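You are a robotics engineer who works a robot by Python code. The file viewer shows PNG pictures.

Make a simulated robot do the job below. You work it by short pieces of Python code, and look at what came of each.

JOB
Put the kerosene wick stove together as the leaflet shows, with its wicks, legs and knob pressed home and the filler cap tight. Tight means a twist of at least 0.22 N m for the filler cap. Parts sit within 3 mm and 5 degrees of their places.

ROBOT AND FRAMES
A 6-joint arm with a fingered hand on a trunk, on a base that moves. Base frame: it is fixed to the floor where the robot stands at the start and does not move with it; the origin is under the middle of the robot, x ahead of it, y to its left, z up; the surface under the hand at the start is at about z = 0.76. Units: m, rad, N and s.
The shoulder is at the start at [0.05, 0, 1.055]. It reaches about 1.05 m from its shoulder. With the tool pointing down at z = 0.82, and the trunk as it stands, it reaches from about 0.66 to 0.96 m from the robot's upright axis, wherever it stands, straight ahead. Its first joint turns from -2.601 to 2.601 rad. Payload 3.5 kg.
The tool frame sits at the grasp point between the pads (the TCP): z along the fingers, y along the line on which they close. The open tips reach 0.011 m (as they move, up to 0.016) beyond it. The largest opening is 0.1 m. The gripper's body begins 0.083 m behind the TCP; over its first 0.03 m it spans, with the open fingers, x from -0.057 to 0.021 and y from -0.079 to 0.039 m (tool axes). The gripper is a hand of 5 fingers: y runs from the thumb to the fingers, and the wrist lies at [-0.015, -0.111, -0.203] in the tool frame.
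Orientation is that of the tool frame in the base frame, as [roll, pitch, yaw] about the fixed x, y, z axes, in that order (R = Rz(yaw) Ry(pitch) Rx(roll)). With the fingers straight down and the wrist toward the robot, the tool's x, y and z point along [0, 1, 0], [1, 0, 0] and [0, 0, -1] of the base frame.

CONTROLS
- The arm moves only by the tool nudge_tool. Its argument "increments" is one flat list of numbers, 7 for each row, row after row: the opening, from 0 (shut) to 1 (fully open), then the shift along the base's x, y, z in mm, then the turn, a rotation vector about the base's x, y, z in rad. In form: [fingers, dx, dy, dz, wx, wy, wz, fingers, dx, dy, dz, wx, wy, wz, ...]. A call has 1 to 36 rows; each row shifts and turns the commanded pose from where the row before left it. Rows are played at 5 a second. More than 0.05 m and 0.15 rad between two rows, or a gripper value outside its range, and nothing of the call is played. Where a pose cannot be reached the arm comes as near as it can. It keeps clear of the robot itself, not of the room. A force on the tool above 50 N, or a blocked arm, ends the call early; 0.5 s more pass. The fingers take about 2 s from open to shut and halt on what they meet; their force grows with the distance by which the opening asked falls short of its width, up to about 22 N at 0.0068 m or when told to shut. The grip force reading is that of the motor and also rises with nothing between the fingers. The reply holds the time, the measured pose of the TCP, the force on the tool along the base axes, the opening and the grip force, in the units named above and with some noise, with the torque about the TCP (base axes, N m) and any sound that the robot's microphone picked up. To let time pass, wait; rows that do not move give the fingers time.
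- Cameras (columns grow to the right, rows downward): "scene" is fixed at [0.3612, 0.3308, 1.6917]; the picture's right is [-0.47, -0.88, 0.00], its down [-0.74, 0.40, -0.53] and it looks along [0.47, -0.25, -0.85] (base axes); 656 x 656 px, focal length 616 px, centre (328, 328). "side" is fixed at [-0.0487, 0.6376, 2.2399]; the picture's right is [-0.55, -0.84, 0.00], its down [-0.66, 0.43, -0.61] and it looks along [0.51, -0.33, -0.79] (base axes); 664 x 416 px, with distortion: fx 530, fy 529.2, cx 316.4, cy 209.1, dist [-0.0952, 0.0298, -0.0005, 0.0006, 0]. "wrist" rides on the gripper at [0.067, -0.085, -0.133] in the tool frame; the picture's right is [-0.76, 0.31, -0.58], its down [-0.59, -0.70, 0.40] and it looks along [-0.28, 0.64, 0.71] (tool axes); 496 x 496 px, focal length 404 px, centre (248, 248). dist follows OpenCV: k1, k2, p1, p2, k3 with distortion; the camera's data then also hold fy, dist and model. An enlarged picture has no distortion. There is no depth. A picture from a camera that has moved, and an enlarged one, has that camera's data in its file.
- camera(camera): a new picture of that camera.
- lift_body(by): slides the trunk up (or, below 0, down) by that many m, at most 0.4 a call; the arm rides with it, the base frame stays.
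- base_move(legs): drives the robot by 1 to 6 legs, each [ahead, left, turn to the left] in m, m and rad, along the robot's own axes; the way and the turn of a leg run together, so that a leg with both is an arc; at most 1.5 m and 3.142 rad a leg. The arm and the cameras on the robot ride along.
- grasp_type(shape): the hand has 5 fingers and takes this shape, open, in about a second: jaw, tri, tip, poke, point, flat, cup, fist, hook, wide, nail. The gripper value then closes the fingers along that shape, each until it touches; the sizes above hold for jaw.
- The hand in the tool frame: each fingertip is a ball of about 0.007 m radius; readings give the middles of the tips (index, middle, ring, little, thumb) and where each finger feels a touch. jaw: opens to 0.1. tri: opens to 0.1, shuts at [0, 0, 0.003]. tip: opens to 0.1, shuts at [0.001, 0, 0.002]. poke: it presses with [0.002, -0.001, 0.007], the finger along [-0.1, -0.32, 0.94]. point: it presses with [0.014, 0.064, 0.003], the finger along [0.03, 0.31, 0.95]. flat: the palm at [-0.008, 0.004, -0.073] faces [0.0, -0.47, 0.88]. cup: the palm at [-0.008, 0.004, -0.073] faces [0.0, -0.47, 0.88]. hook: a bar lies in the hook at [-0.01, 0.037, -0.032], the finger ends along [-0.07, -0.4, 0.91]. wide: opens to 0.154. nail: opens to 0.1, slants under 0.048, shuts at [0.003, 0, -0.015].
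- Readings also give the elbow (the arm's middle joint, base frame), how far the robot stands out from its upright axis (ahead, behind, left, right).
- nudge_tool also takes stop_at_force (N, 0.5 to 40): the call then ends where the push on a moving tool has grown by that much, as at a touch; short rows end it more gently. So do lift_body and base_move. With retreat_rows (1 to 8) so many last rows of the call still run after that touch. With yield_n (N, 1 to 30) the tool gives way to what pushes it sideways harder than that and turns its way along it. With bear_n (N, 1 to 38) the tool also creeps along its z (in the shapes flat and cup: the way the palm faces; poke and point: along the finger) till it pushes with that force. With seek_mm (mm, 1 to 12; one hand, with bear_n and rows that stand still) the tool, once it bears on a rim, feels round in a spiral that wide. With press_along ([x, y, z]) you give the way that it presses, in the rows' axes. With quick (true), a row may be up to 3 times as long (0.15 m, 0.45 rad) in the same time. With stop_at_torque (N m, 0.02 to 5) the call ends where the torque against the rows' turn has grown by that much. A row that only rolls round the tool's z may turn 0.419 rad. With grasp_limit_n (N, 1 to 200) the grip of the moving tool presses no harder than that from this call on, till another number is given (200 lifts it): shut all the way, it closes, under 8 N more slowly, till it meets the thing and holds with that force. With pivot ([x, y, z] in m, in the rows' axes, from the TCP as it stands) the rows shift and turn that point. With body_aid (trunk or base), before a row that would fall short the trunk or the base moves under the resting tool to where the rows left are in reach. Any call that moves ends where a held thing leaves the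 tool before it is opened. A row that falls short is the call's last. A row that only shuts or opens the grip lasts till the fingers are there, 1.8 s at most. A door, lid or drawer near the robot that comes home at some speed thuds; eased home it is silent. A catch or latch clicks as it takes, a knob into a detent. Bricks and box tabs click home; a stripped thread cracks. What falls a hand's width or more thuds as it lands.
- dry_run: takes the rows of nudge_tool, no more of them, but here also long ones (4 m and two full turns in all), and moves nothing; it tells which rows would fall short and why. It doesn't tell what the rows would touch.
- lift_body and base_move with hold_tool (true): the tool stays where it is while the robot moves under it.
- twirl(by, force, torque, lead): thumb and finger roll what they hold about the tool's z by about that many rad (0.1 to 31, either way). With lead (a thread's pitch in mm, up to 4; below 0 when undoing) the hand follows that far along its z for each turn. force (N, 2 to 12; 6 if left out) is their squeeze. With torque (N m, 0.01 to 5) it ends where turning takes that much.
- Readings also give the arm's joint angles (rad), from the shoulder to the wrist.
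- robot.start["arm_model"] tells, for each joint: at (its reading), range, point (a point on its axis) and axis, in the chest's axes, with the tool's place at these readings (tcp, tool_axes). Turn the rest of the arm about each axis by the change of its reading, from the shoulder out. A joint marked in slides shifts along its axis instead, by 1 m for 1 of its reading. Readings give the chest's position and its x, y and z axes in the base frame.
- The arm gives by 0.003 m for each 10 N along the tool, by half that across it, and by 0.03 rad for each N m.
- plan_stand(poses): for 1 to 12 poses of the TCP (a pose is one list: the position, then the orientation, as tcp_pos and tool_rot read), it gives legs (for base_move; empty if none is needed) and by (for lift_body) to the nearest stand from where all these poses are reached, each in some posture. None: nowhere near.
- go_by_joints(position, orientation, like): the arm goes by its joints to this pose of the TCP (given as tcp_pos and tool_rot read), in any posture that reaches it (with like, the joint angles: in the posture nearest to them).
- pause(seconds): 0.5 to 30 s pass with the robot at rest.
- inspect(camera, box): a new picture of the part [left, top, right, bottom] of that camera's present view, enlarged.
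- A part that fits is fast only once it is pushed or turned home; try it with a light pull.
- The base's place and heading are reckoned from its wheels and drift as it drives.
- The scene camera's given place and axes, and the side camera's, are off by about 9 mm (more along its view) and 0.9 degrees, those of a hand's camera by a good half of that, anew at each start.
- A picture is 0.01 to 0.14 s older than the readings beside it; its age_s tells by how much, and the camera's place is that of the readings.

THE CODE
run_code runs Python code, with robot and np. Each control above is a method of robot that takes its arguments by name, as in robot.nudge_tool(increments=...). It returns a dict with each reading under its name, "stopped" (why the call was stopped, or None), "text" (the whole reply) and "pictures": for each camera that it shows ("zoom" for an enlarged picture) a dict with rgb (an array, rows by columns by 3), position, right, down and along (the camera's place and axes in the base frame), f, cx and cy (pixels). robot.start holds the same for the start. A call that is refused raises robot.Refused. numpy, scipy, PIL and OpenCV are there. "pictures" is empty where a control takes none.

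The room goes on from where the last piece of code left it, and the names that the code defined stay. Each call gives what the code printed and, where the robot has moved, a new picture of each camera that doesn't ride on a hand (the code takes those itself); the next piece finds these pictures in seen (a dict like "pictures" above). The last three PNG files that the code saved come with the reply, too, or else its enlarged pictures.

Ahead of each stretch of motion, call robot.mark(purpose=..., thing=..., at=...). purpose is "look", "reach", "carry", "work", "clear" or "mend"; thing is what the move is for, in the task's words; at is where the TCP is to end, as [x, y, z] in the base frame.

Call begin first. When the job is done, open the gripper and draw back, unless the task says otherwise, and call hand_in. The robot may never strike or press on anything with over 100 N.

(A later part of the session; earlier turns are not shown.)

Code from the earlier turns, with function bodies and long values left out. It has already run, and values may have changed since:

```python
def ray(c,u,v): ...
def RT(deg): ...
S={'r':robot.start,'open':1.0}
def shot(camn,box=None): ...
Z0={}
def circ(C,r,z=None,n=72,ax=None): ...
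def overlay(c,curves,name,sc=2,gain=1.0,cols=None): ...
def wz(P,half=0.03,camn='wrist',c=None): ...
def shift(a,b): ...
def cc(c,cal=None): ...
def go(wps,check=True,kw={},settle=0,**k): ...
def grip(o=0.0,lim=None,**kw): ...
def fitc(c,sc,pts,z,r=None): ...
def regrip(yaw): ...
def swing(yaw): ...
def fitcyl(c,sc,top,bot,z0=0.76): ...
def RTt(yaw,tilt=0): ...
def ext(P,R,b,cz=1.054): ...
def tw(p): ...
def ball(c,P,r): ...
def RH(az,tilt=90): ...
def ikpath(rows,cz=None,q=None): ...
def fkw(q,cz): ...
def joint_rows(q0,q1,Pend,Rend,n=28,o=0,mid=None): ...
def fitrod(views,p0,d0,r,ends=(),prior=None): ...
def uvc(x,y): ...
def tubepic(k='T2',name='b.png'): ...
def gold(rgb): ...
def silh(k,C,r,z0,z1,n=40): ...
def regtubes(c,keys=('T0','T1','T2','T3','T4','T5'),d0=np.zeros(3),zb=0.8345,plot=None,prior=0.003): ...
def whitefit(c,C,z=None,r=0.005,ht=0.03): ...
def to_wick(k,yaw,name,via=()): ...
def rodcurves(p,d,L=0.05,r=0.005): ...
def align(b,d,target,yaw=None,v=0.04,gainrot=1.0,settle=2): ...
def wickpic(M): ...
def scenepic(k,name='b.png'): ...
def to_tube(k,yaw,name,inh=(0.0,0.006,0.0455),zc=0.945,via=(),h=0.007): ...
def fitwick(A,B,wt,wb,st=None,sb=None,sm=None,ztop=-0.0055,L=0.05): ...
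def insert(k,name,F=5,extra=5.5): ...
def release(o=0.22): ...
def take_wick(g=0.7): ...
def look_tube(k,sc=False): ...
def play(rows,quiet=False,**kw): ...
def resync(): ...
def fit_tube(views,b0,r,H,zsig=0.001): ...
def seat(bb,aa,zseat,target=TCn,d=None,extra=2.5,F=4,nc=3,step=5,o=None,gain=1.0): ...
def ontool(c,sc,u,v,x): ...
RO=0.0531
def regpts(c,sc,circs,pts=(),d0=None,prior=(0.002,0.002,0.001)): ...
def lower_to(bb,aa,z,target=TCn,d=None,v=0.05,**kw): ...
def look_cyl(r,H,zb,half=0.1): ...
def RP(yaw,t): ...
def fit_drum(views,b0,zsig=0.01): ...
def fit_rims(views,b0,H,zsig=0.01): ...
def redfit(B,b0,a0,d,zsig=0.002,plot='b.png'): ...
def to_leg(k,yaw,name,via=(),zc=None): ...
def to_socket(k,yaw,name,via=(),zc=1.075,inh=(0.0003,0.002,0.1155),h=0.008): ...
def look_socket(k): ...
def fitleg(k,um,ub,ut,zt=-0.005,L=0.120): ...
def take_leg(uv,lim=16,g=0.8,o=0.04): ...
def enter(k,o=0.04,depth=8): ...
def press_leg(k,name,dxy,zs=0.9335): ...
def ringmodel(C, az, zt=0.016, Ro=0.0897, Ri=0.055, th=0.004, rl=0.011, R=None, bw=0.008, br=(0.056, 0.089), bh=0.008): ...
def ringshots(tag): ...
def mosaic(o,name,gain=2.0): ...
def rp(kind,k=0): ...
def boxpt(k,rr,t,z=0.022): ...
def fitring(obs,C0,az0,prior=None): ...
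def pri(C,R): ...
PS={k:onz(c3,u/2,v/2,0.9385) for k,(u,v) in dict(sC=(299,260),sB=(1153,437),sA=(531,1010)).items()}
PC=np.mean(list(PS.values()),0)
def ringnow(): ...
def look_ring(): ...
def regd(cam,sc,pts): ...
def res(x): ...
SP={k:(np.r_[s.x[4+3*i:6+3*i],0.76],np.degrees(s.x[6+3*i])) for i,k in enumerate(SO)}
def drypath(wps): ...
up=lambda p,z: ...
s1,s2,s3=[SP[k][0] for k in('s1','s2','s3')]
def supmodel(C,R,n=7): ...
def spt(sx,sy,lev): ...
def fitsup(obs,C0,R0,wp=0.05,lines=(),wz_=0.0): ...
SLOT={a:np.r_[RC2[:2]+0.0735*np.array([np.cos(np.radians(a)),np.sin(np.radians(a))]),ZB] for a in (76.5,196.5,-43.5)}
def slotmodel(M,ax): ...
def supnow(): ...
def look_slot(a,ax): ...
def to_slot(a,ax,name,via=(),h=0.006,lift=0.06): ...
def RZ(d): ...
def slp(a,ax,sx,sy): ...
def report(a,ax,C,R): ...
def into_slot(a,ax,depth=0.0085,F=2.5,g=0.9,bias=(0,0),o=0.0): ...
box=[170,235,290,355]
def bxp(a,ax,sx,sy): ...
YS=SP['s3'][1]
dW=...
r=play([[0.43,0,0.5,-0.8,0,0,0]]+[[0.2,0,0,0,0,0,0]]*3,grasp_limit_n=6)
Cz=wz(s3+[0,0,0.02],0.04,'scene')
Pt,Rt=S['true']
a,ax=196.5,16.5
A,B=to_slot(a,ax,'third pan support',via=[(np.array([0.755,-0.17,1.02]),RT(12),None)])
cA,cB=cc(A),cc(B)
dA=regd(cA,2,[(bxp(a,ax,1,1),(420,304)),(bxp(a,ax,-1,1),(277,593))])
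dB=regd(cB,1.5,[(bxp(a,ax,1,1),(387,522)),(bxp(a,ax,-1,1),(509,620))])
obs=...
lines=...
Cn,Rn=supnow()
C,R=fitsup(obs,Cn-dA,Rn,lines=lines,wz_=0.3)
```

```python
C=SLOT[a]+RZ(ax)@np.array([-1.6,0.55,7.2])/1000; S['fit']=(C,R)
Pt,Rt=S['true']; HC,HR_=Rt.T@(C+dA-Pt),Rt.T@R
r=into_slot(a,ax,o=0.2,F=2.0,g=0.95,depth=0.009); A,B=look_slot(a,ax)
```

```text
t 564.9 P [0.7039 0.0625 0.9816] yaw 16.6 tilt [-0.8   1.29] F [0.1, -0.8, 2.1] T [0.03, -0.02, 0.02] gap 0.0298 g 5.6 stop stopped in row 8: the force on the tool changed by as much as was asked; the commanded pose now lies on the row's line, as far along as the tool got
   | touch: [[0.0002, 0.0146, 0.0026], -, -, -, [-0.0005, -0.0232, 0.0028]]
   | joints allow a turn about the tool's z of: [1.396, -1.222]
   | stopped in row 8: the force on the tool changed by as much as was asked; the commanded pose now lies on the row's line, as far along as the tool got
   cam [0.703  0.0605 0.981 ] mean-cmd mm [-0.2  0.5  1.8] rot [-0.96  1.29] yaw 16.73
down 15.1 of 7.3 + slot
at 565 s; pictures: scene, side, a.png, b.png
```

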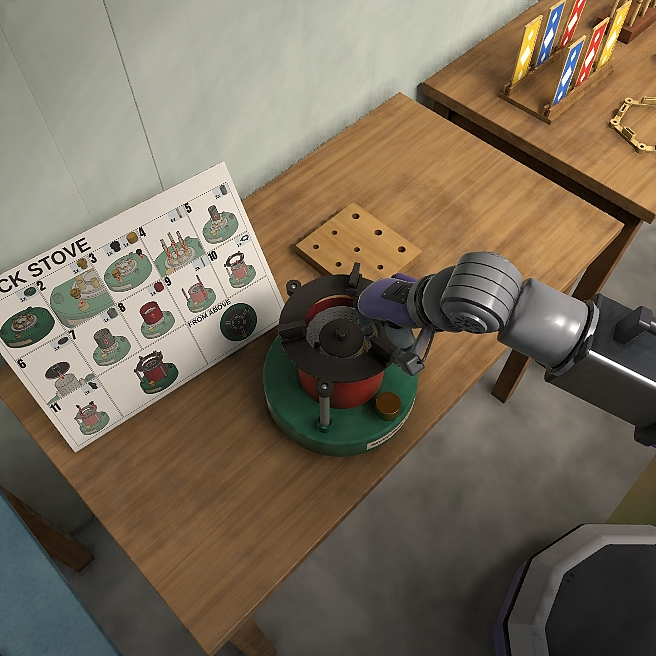

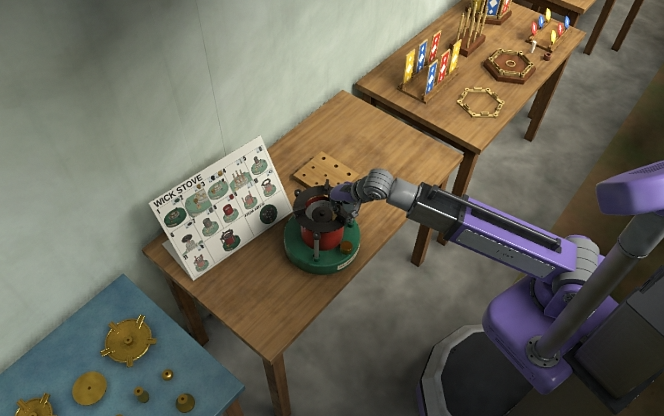

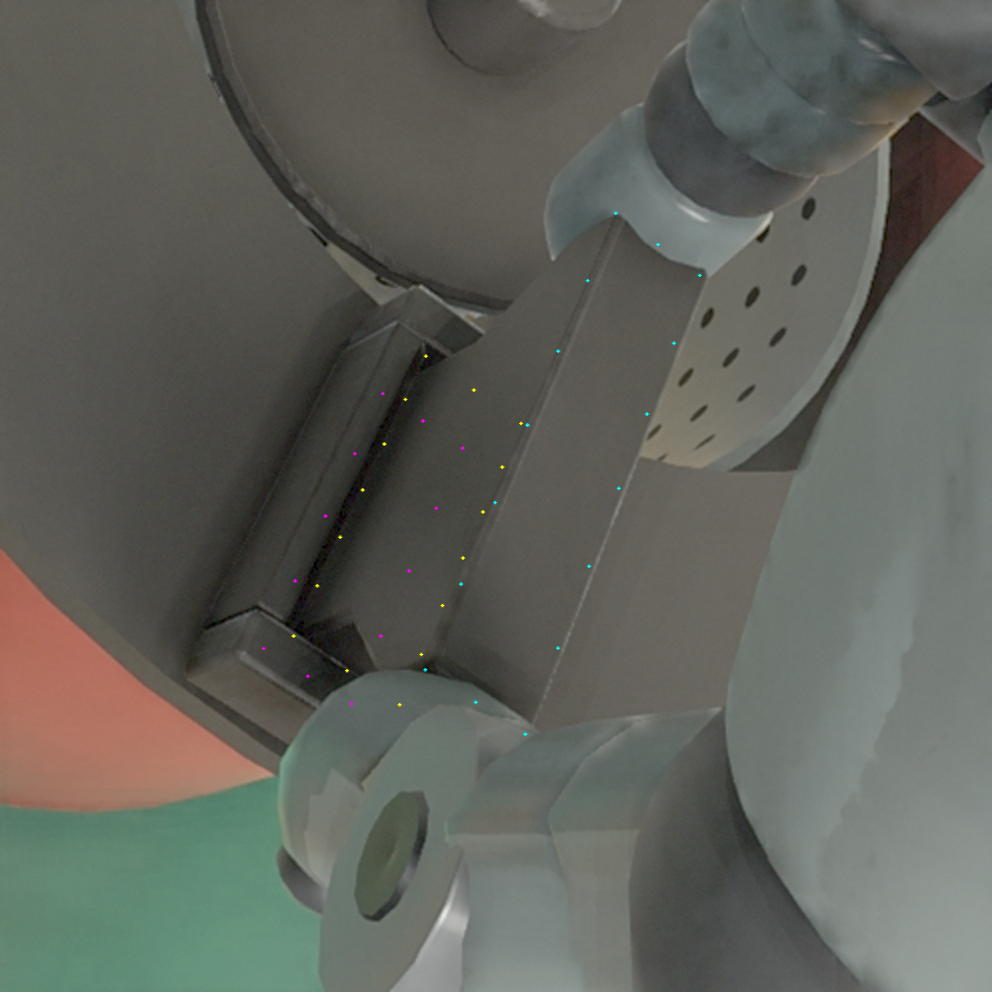

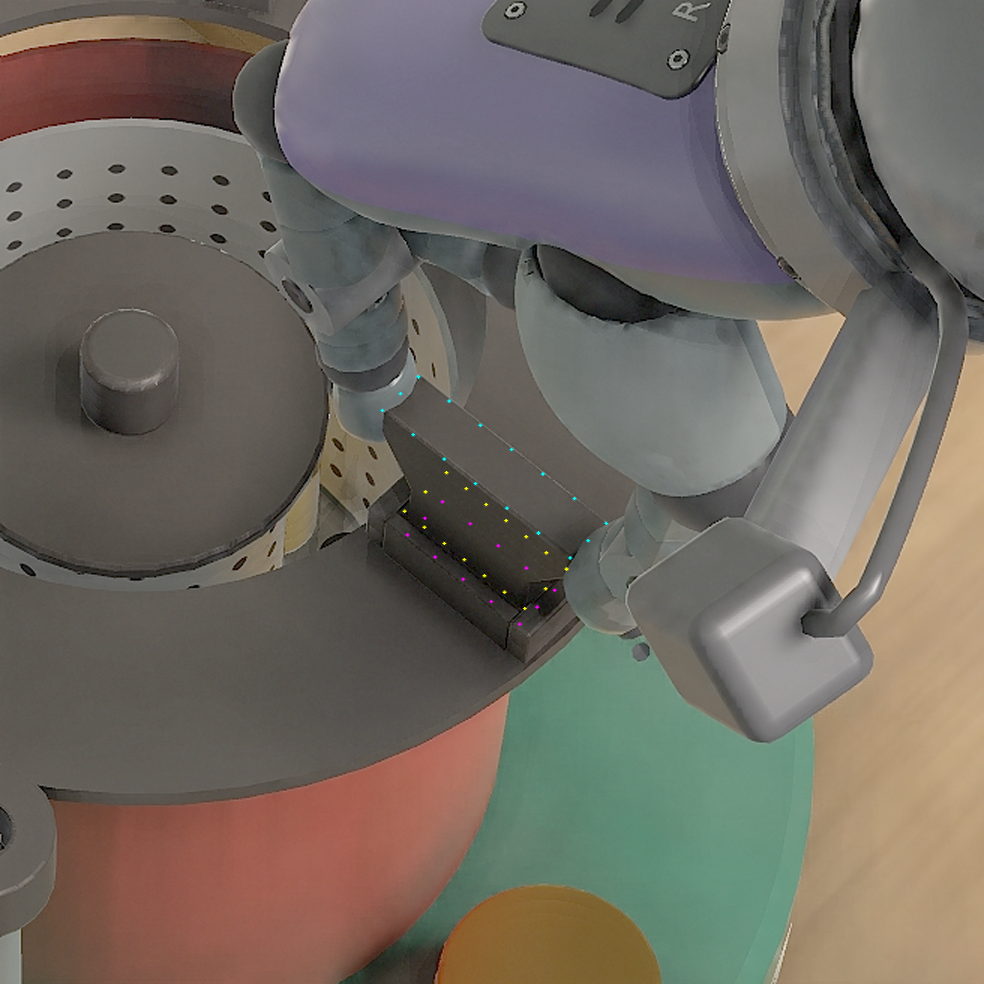

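```python
P0=S['cmd'][0].copy()
robot.mark(purpose='clear',thing='third pan support',at=[0.76,-0.17,1.06])
release(0.55)
r=go([(np.r_[P0[:2],1.045],None,0.7),(np.array([0.76,-0.17,1.06]),RT(50),1.0)],v=0.18,blend=0.03,settle=1)
B=wz(np.r_[PC[:2],0.90],0.15,'scene'); Z0['final']=B
overlay(B,[np.vstack([supmodel(SLOT[k]+[0.0002,-0.0004,-0.008],k)[0] for k in SLOT])],'a.png',sc=2,gain=1.6)
A=shot('wrist'); overlay(A,[],'b.png',sc=2,gain=1.6)
Lf=wz([0.96,0.25,0.87],0.2,'scene'); overlay(Lf,[],'c.png',sc=2,gain=1.0)
```

```text
t 569.5 P [ 0.7606 -0.1709  1.0617] yaw 49.7 tilt [0.09 0.15] F [-0.1, 0.1, -0.1] T [-0.04, 0.02, -0.02] gap 0.1 g 0.1 stop None
   | joints allow a turn about the tool's z of: [2.269, -0.349]
   cam [ 0.7608 -0.1705  1.0608] mean-cmd mm [ 0.7 -0.7  1.2] rot [0.15 0.11] yaw 49.70
at 570 s; pictures: scene, side, a.png, b.png, c.png
```

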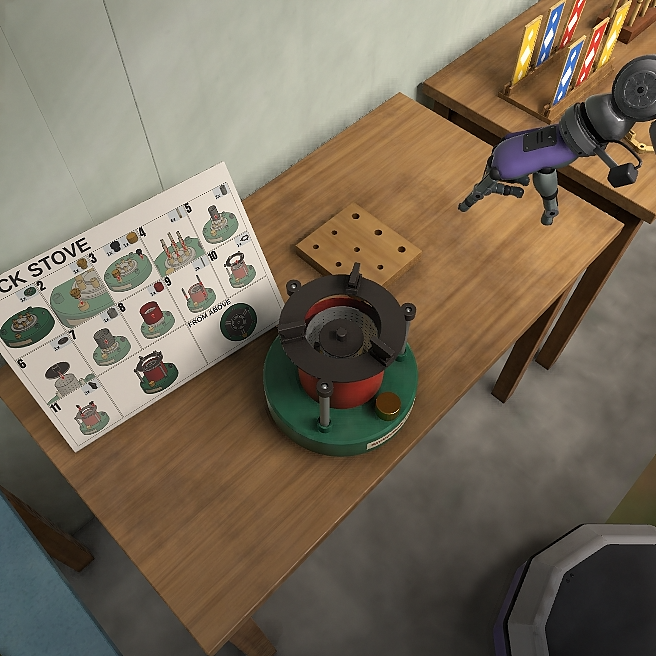

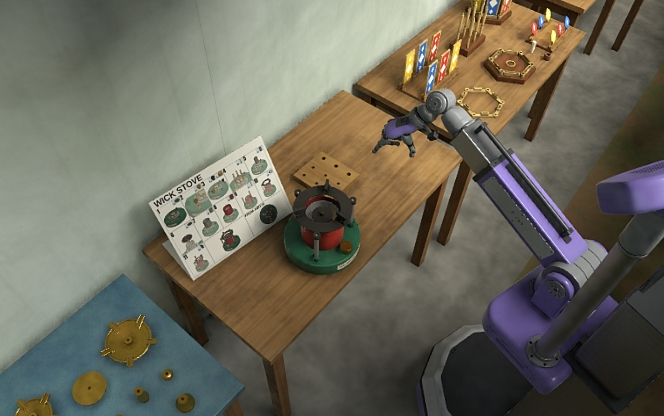

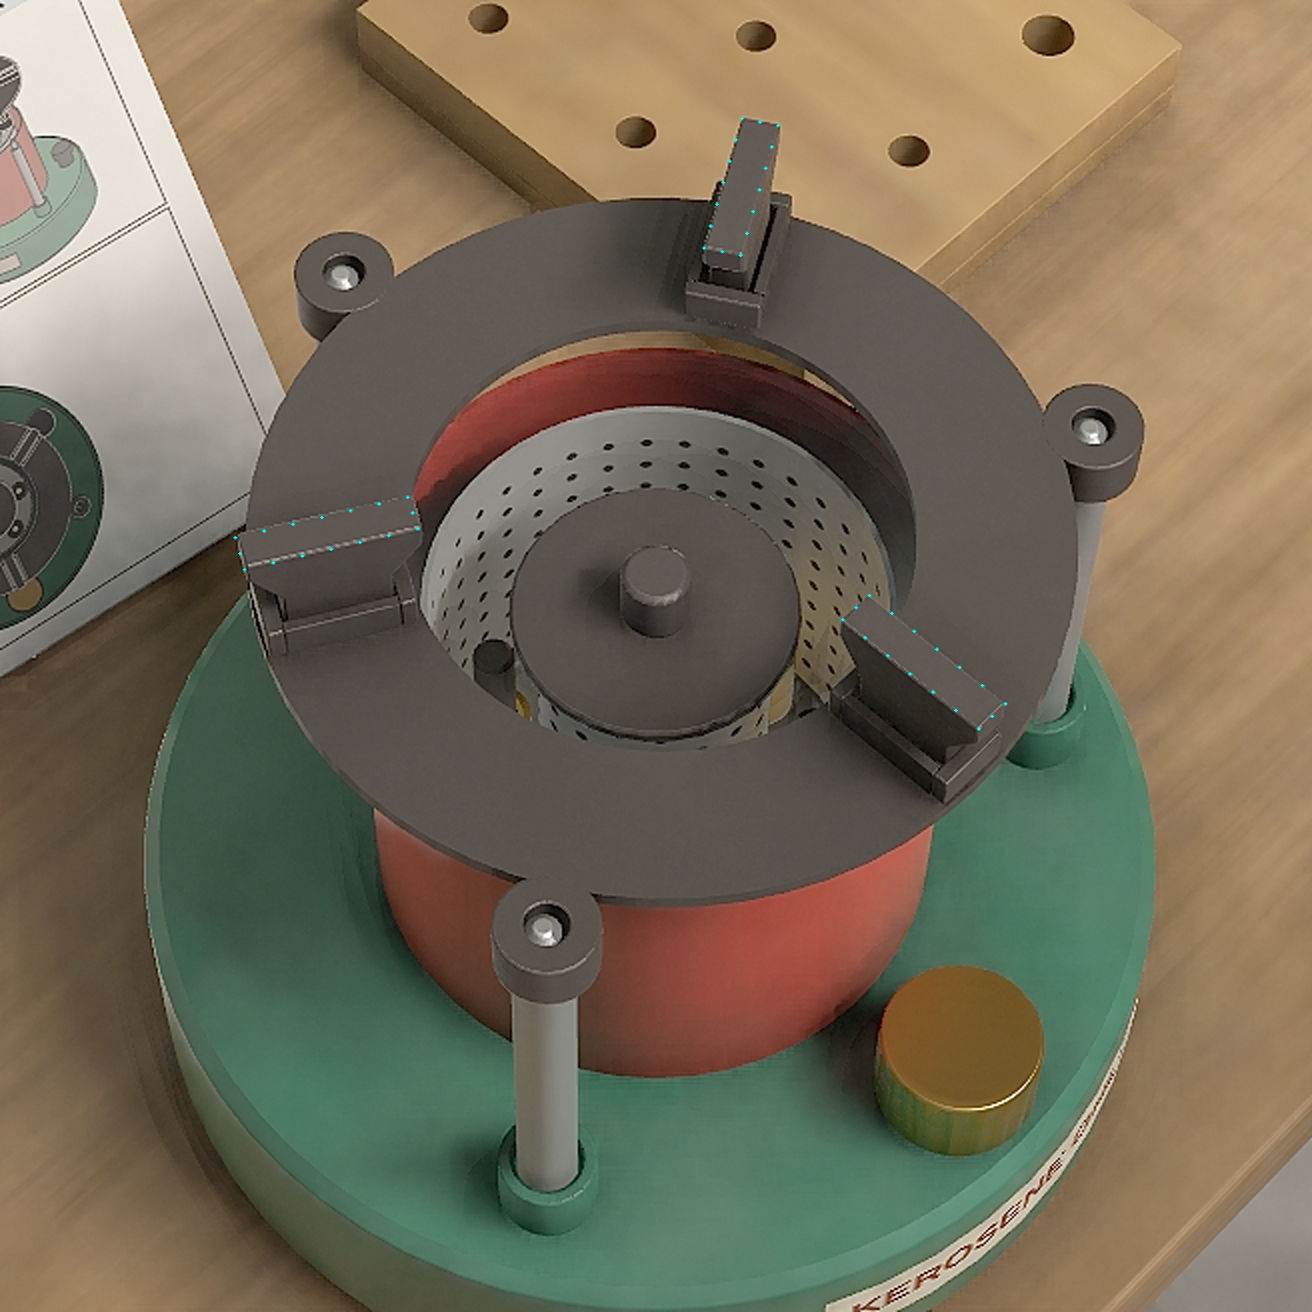

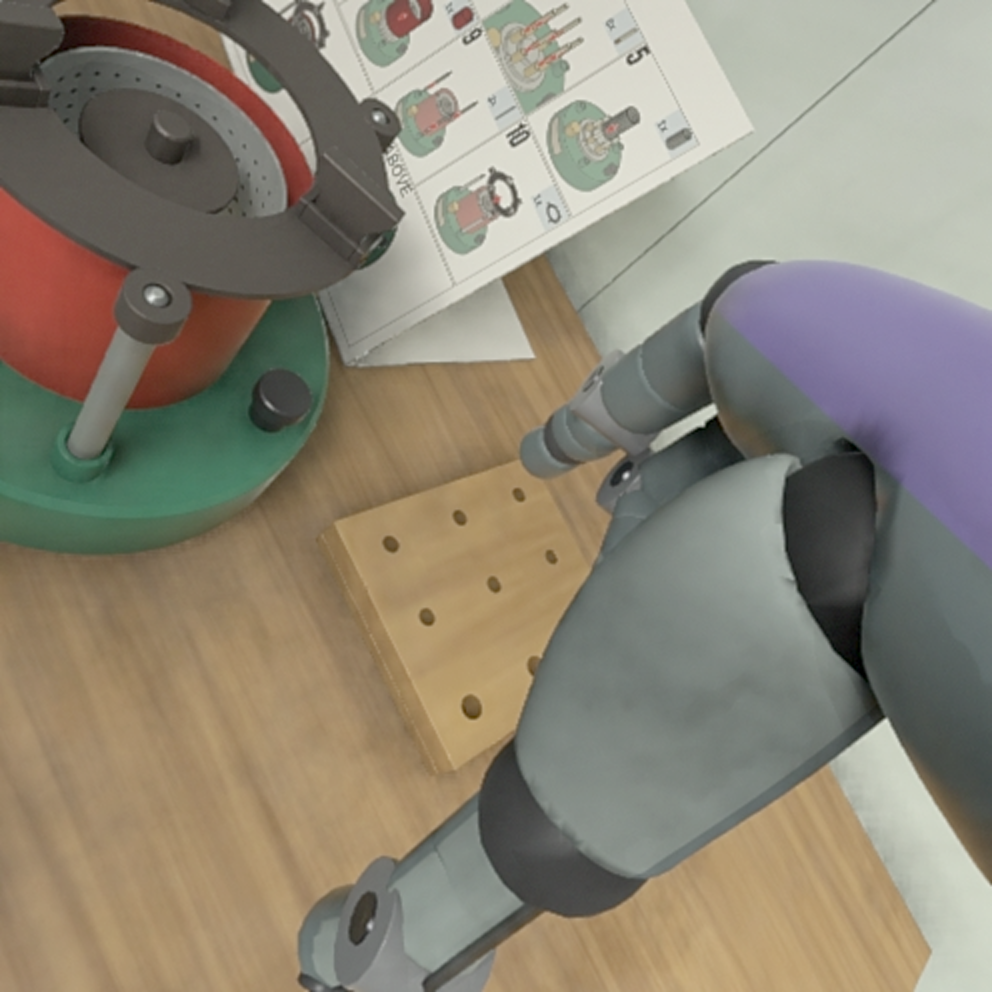

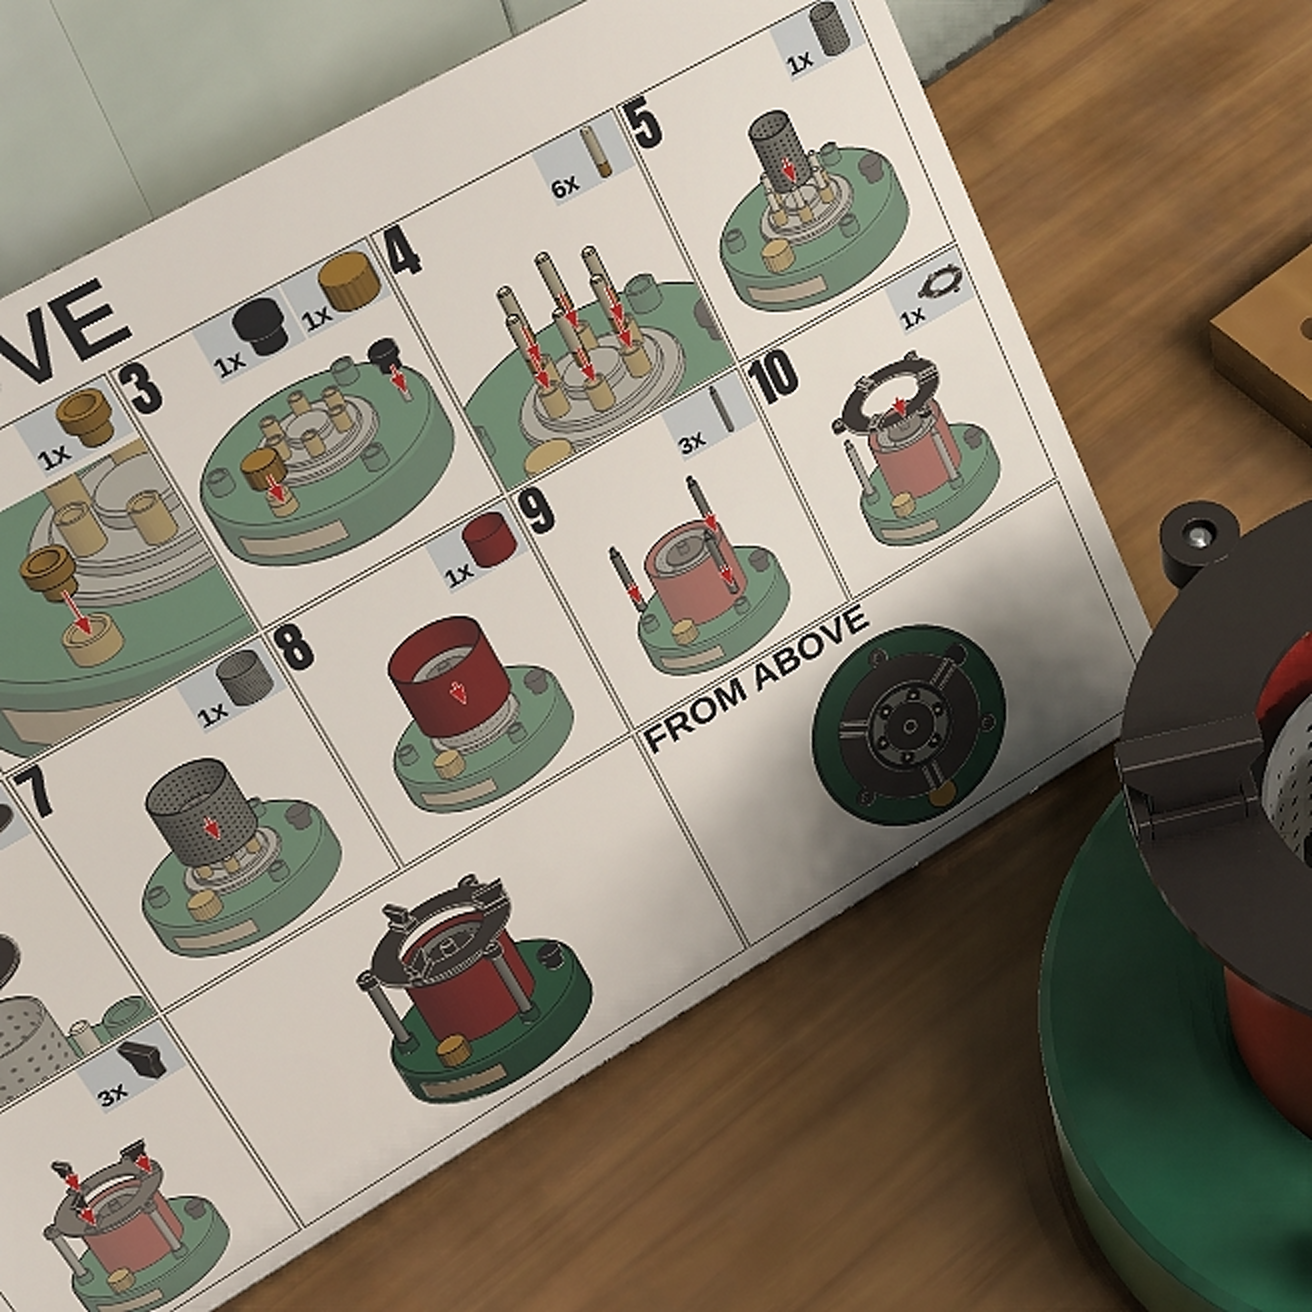

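```python
B=wz(np.r_[PC[:2],0.93],0.075,'scene'); 
cur=[circ(PC,0.0676,z=0.9287,n=90),circ(PC,RO if 0.04<RO<0.06 else 0.0525,z=0.9253,n=72),circ(PC,0.008,z=0.939,n=20)]
print(RO); overlay(B,cur,'a.png',sc=2,gain=1.6)
A=wz(PS['sB']+[0,0,0.0],0.03); overlay(A,[circ(PS['sB']+[0.001,0.0005,0],0.011,z=z,n=24) for z in(0.9395,0.9535)],'b.png',sc=2,gain=1.8)
# pin length and lug height
c3=cc(Z0['legs3'])
for k,uv in dict(sC=(295,217),sB=(1159,393),sA=(528,967)).items():
    o_,w_=ray(c3,uv[0]/2,uv[1]/2); t=((PS[k]-o_)[:2]@w_[:2])/(w_[:2]@w_[:2]); print(k,'pin tip z',(o_+t*w_)[2])
cF=cc(Z0['final'])
for k,uv,uv2 in (('sC',(344,271),(341,273)),('sB',(1094,424),(1090,428)),('sA',(547,921),(544,927))):
    zz=[]
    for q in(uv,uv2):
        o_,w_=ray(cF,q[0]/2,q[1]/2); t=((PS[k]-o_)[:2]@w_[:2])/(w_[:2]@w_[:2]); zz.append(round((o_+t*w_)[2],4))
    print(k,'lug top, pin tip',zz)
```

```text
0.0531
sC pin tip z 0.9529215839035718
sB pin tip z 0.9535485460176134
sA pin tip z 0.9553975242341199
sC lug top, pin tip [np.float64(0.9534), np.float64(0.9527)]
sB lug top, pin tip [np.float64(0.9543), np.float64(0.9525)]
sA lug top, pin tip [np.float64(0.9557), np.float64(0.9531)]
at 570 s; pictures: a.png, b.png
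```

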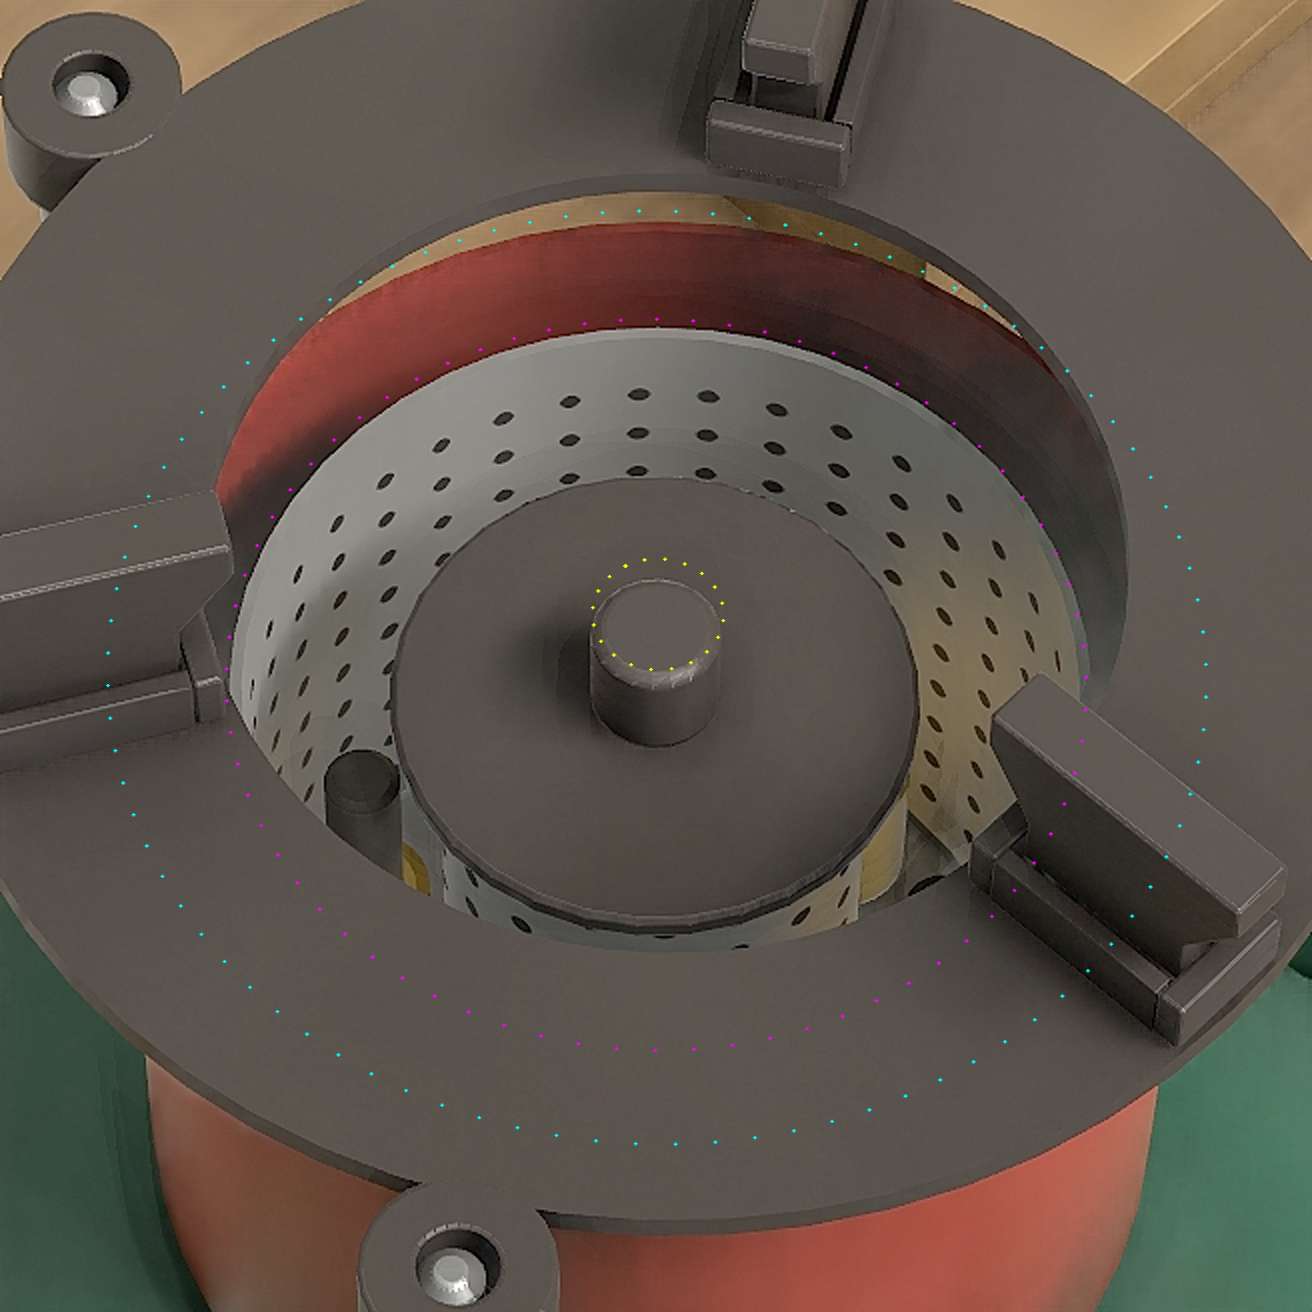

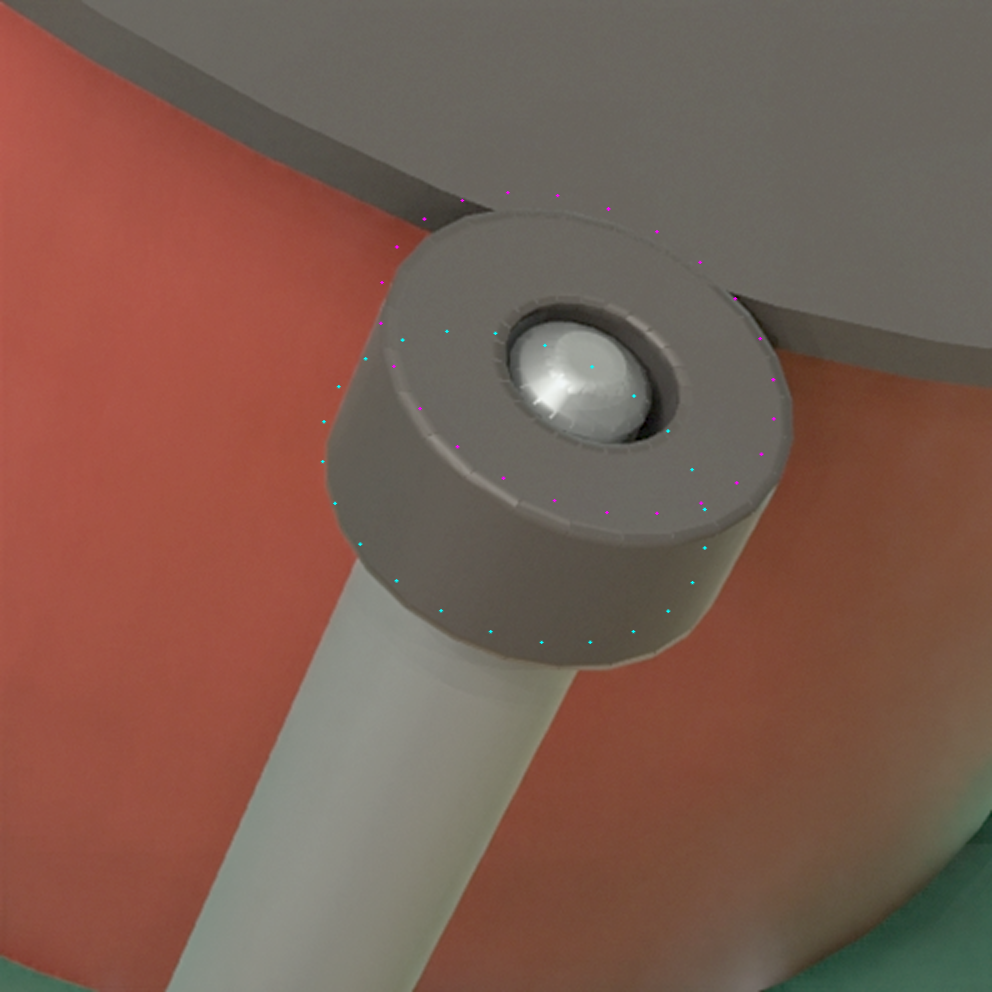

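```python
from PIL import Image
r = robot.camera(camera="scene")
Image.fromarray(r["pictures"]["scene"]["rgb"]).resize((1100,1100), Image.LANCZOS).save("final_scene.png")
r2 = robot.camera(camera="side")
Image.fromarray(r2["pictures"]["side"]["rgb"]).resize((1328,832), Image.LANCZOS).save("final_side.png")
print(r["text"][:600])
```

```text
taken
at 570 s; pictures: final_scene.png, final_side.png
```

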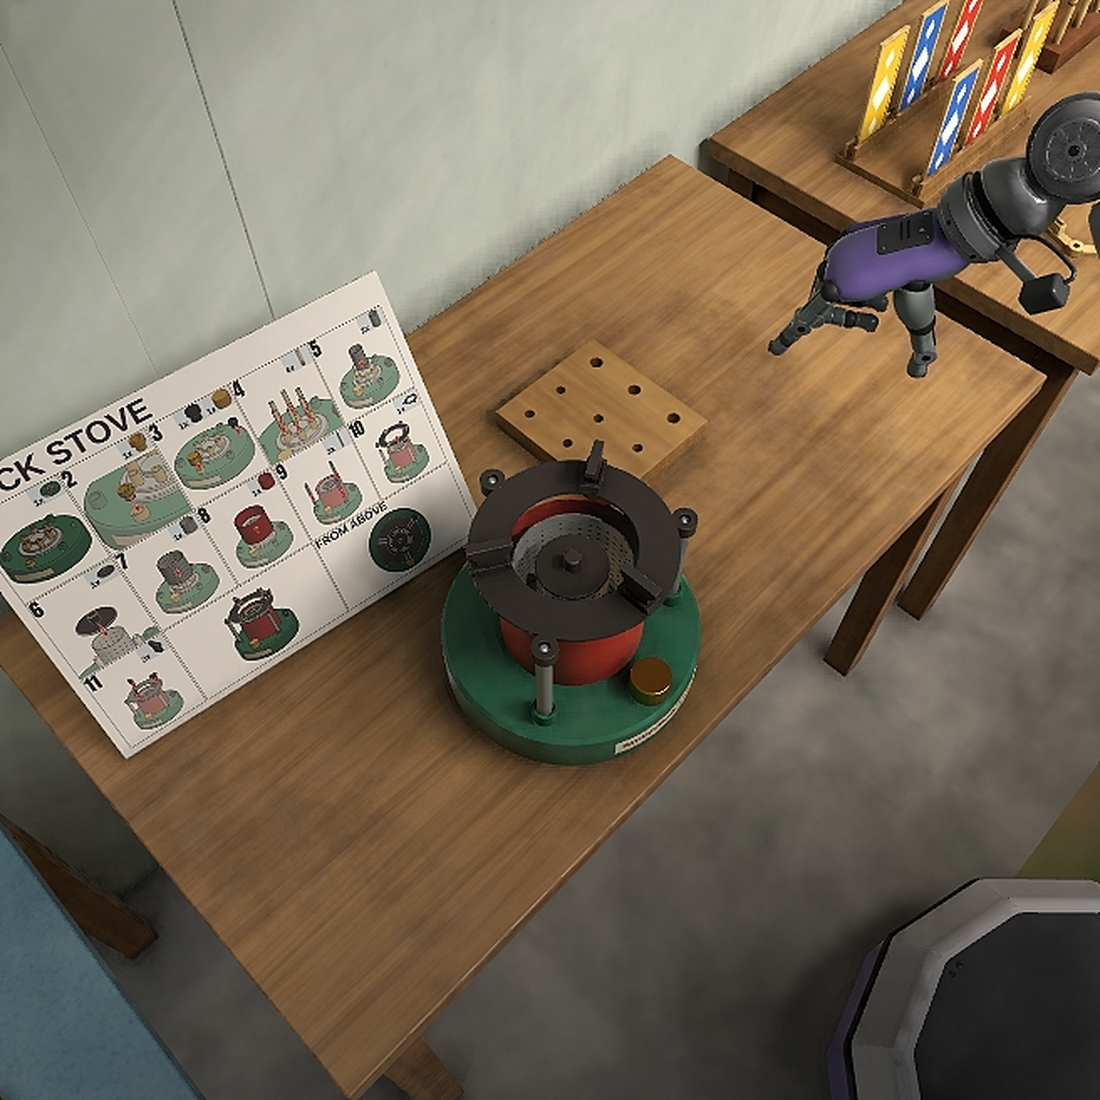

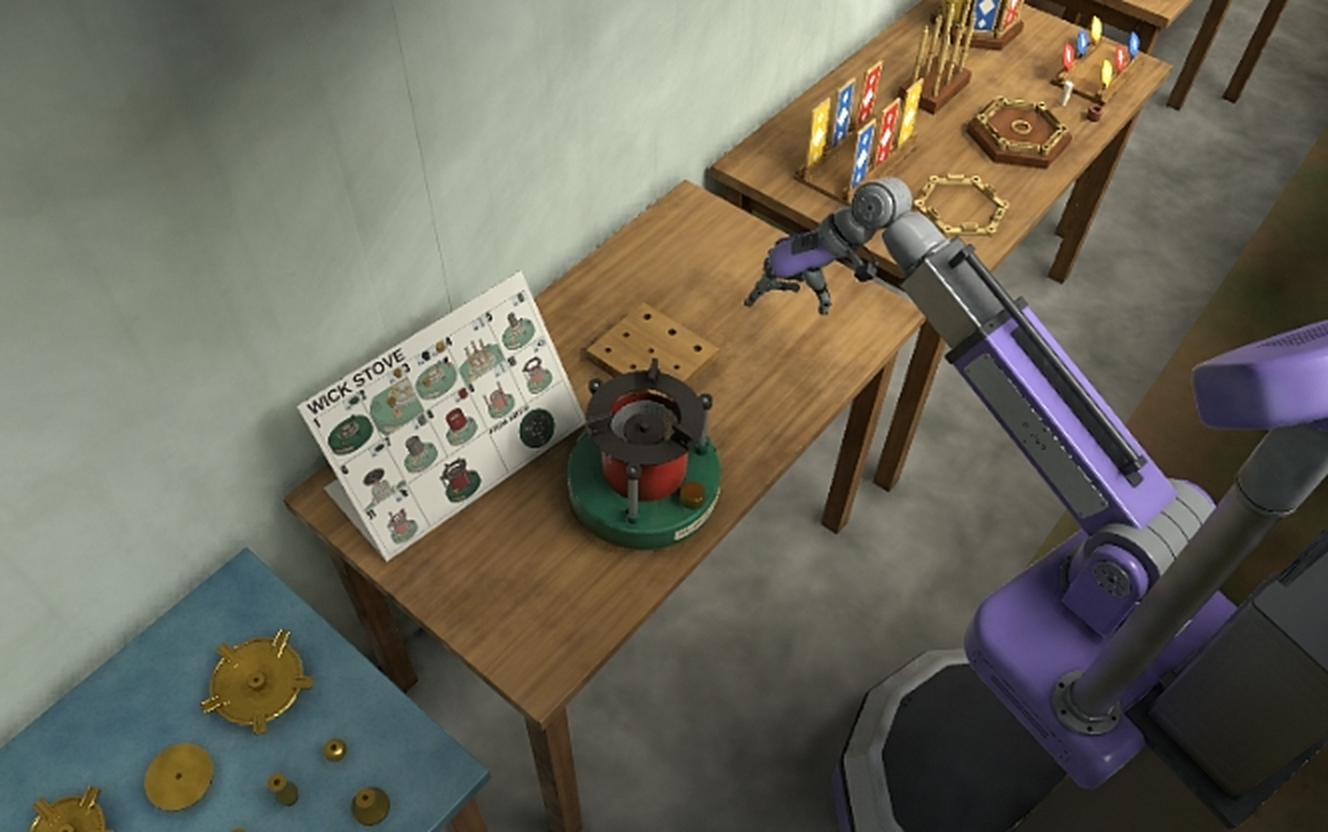

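Request:
hand_in()

```text
Handed in.
```

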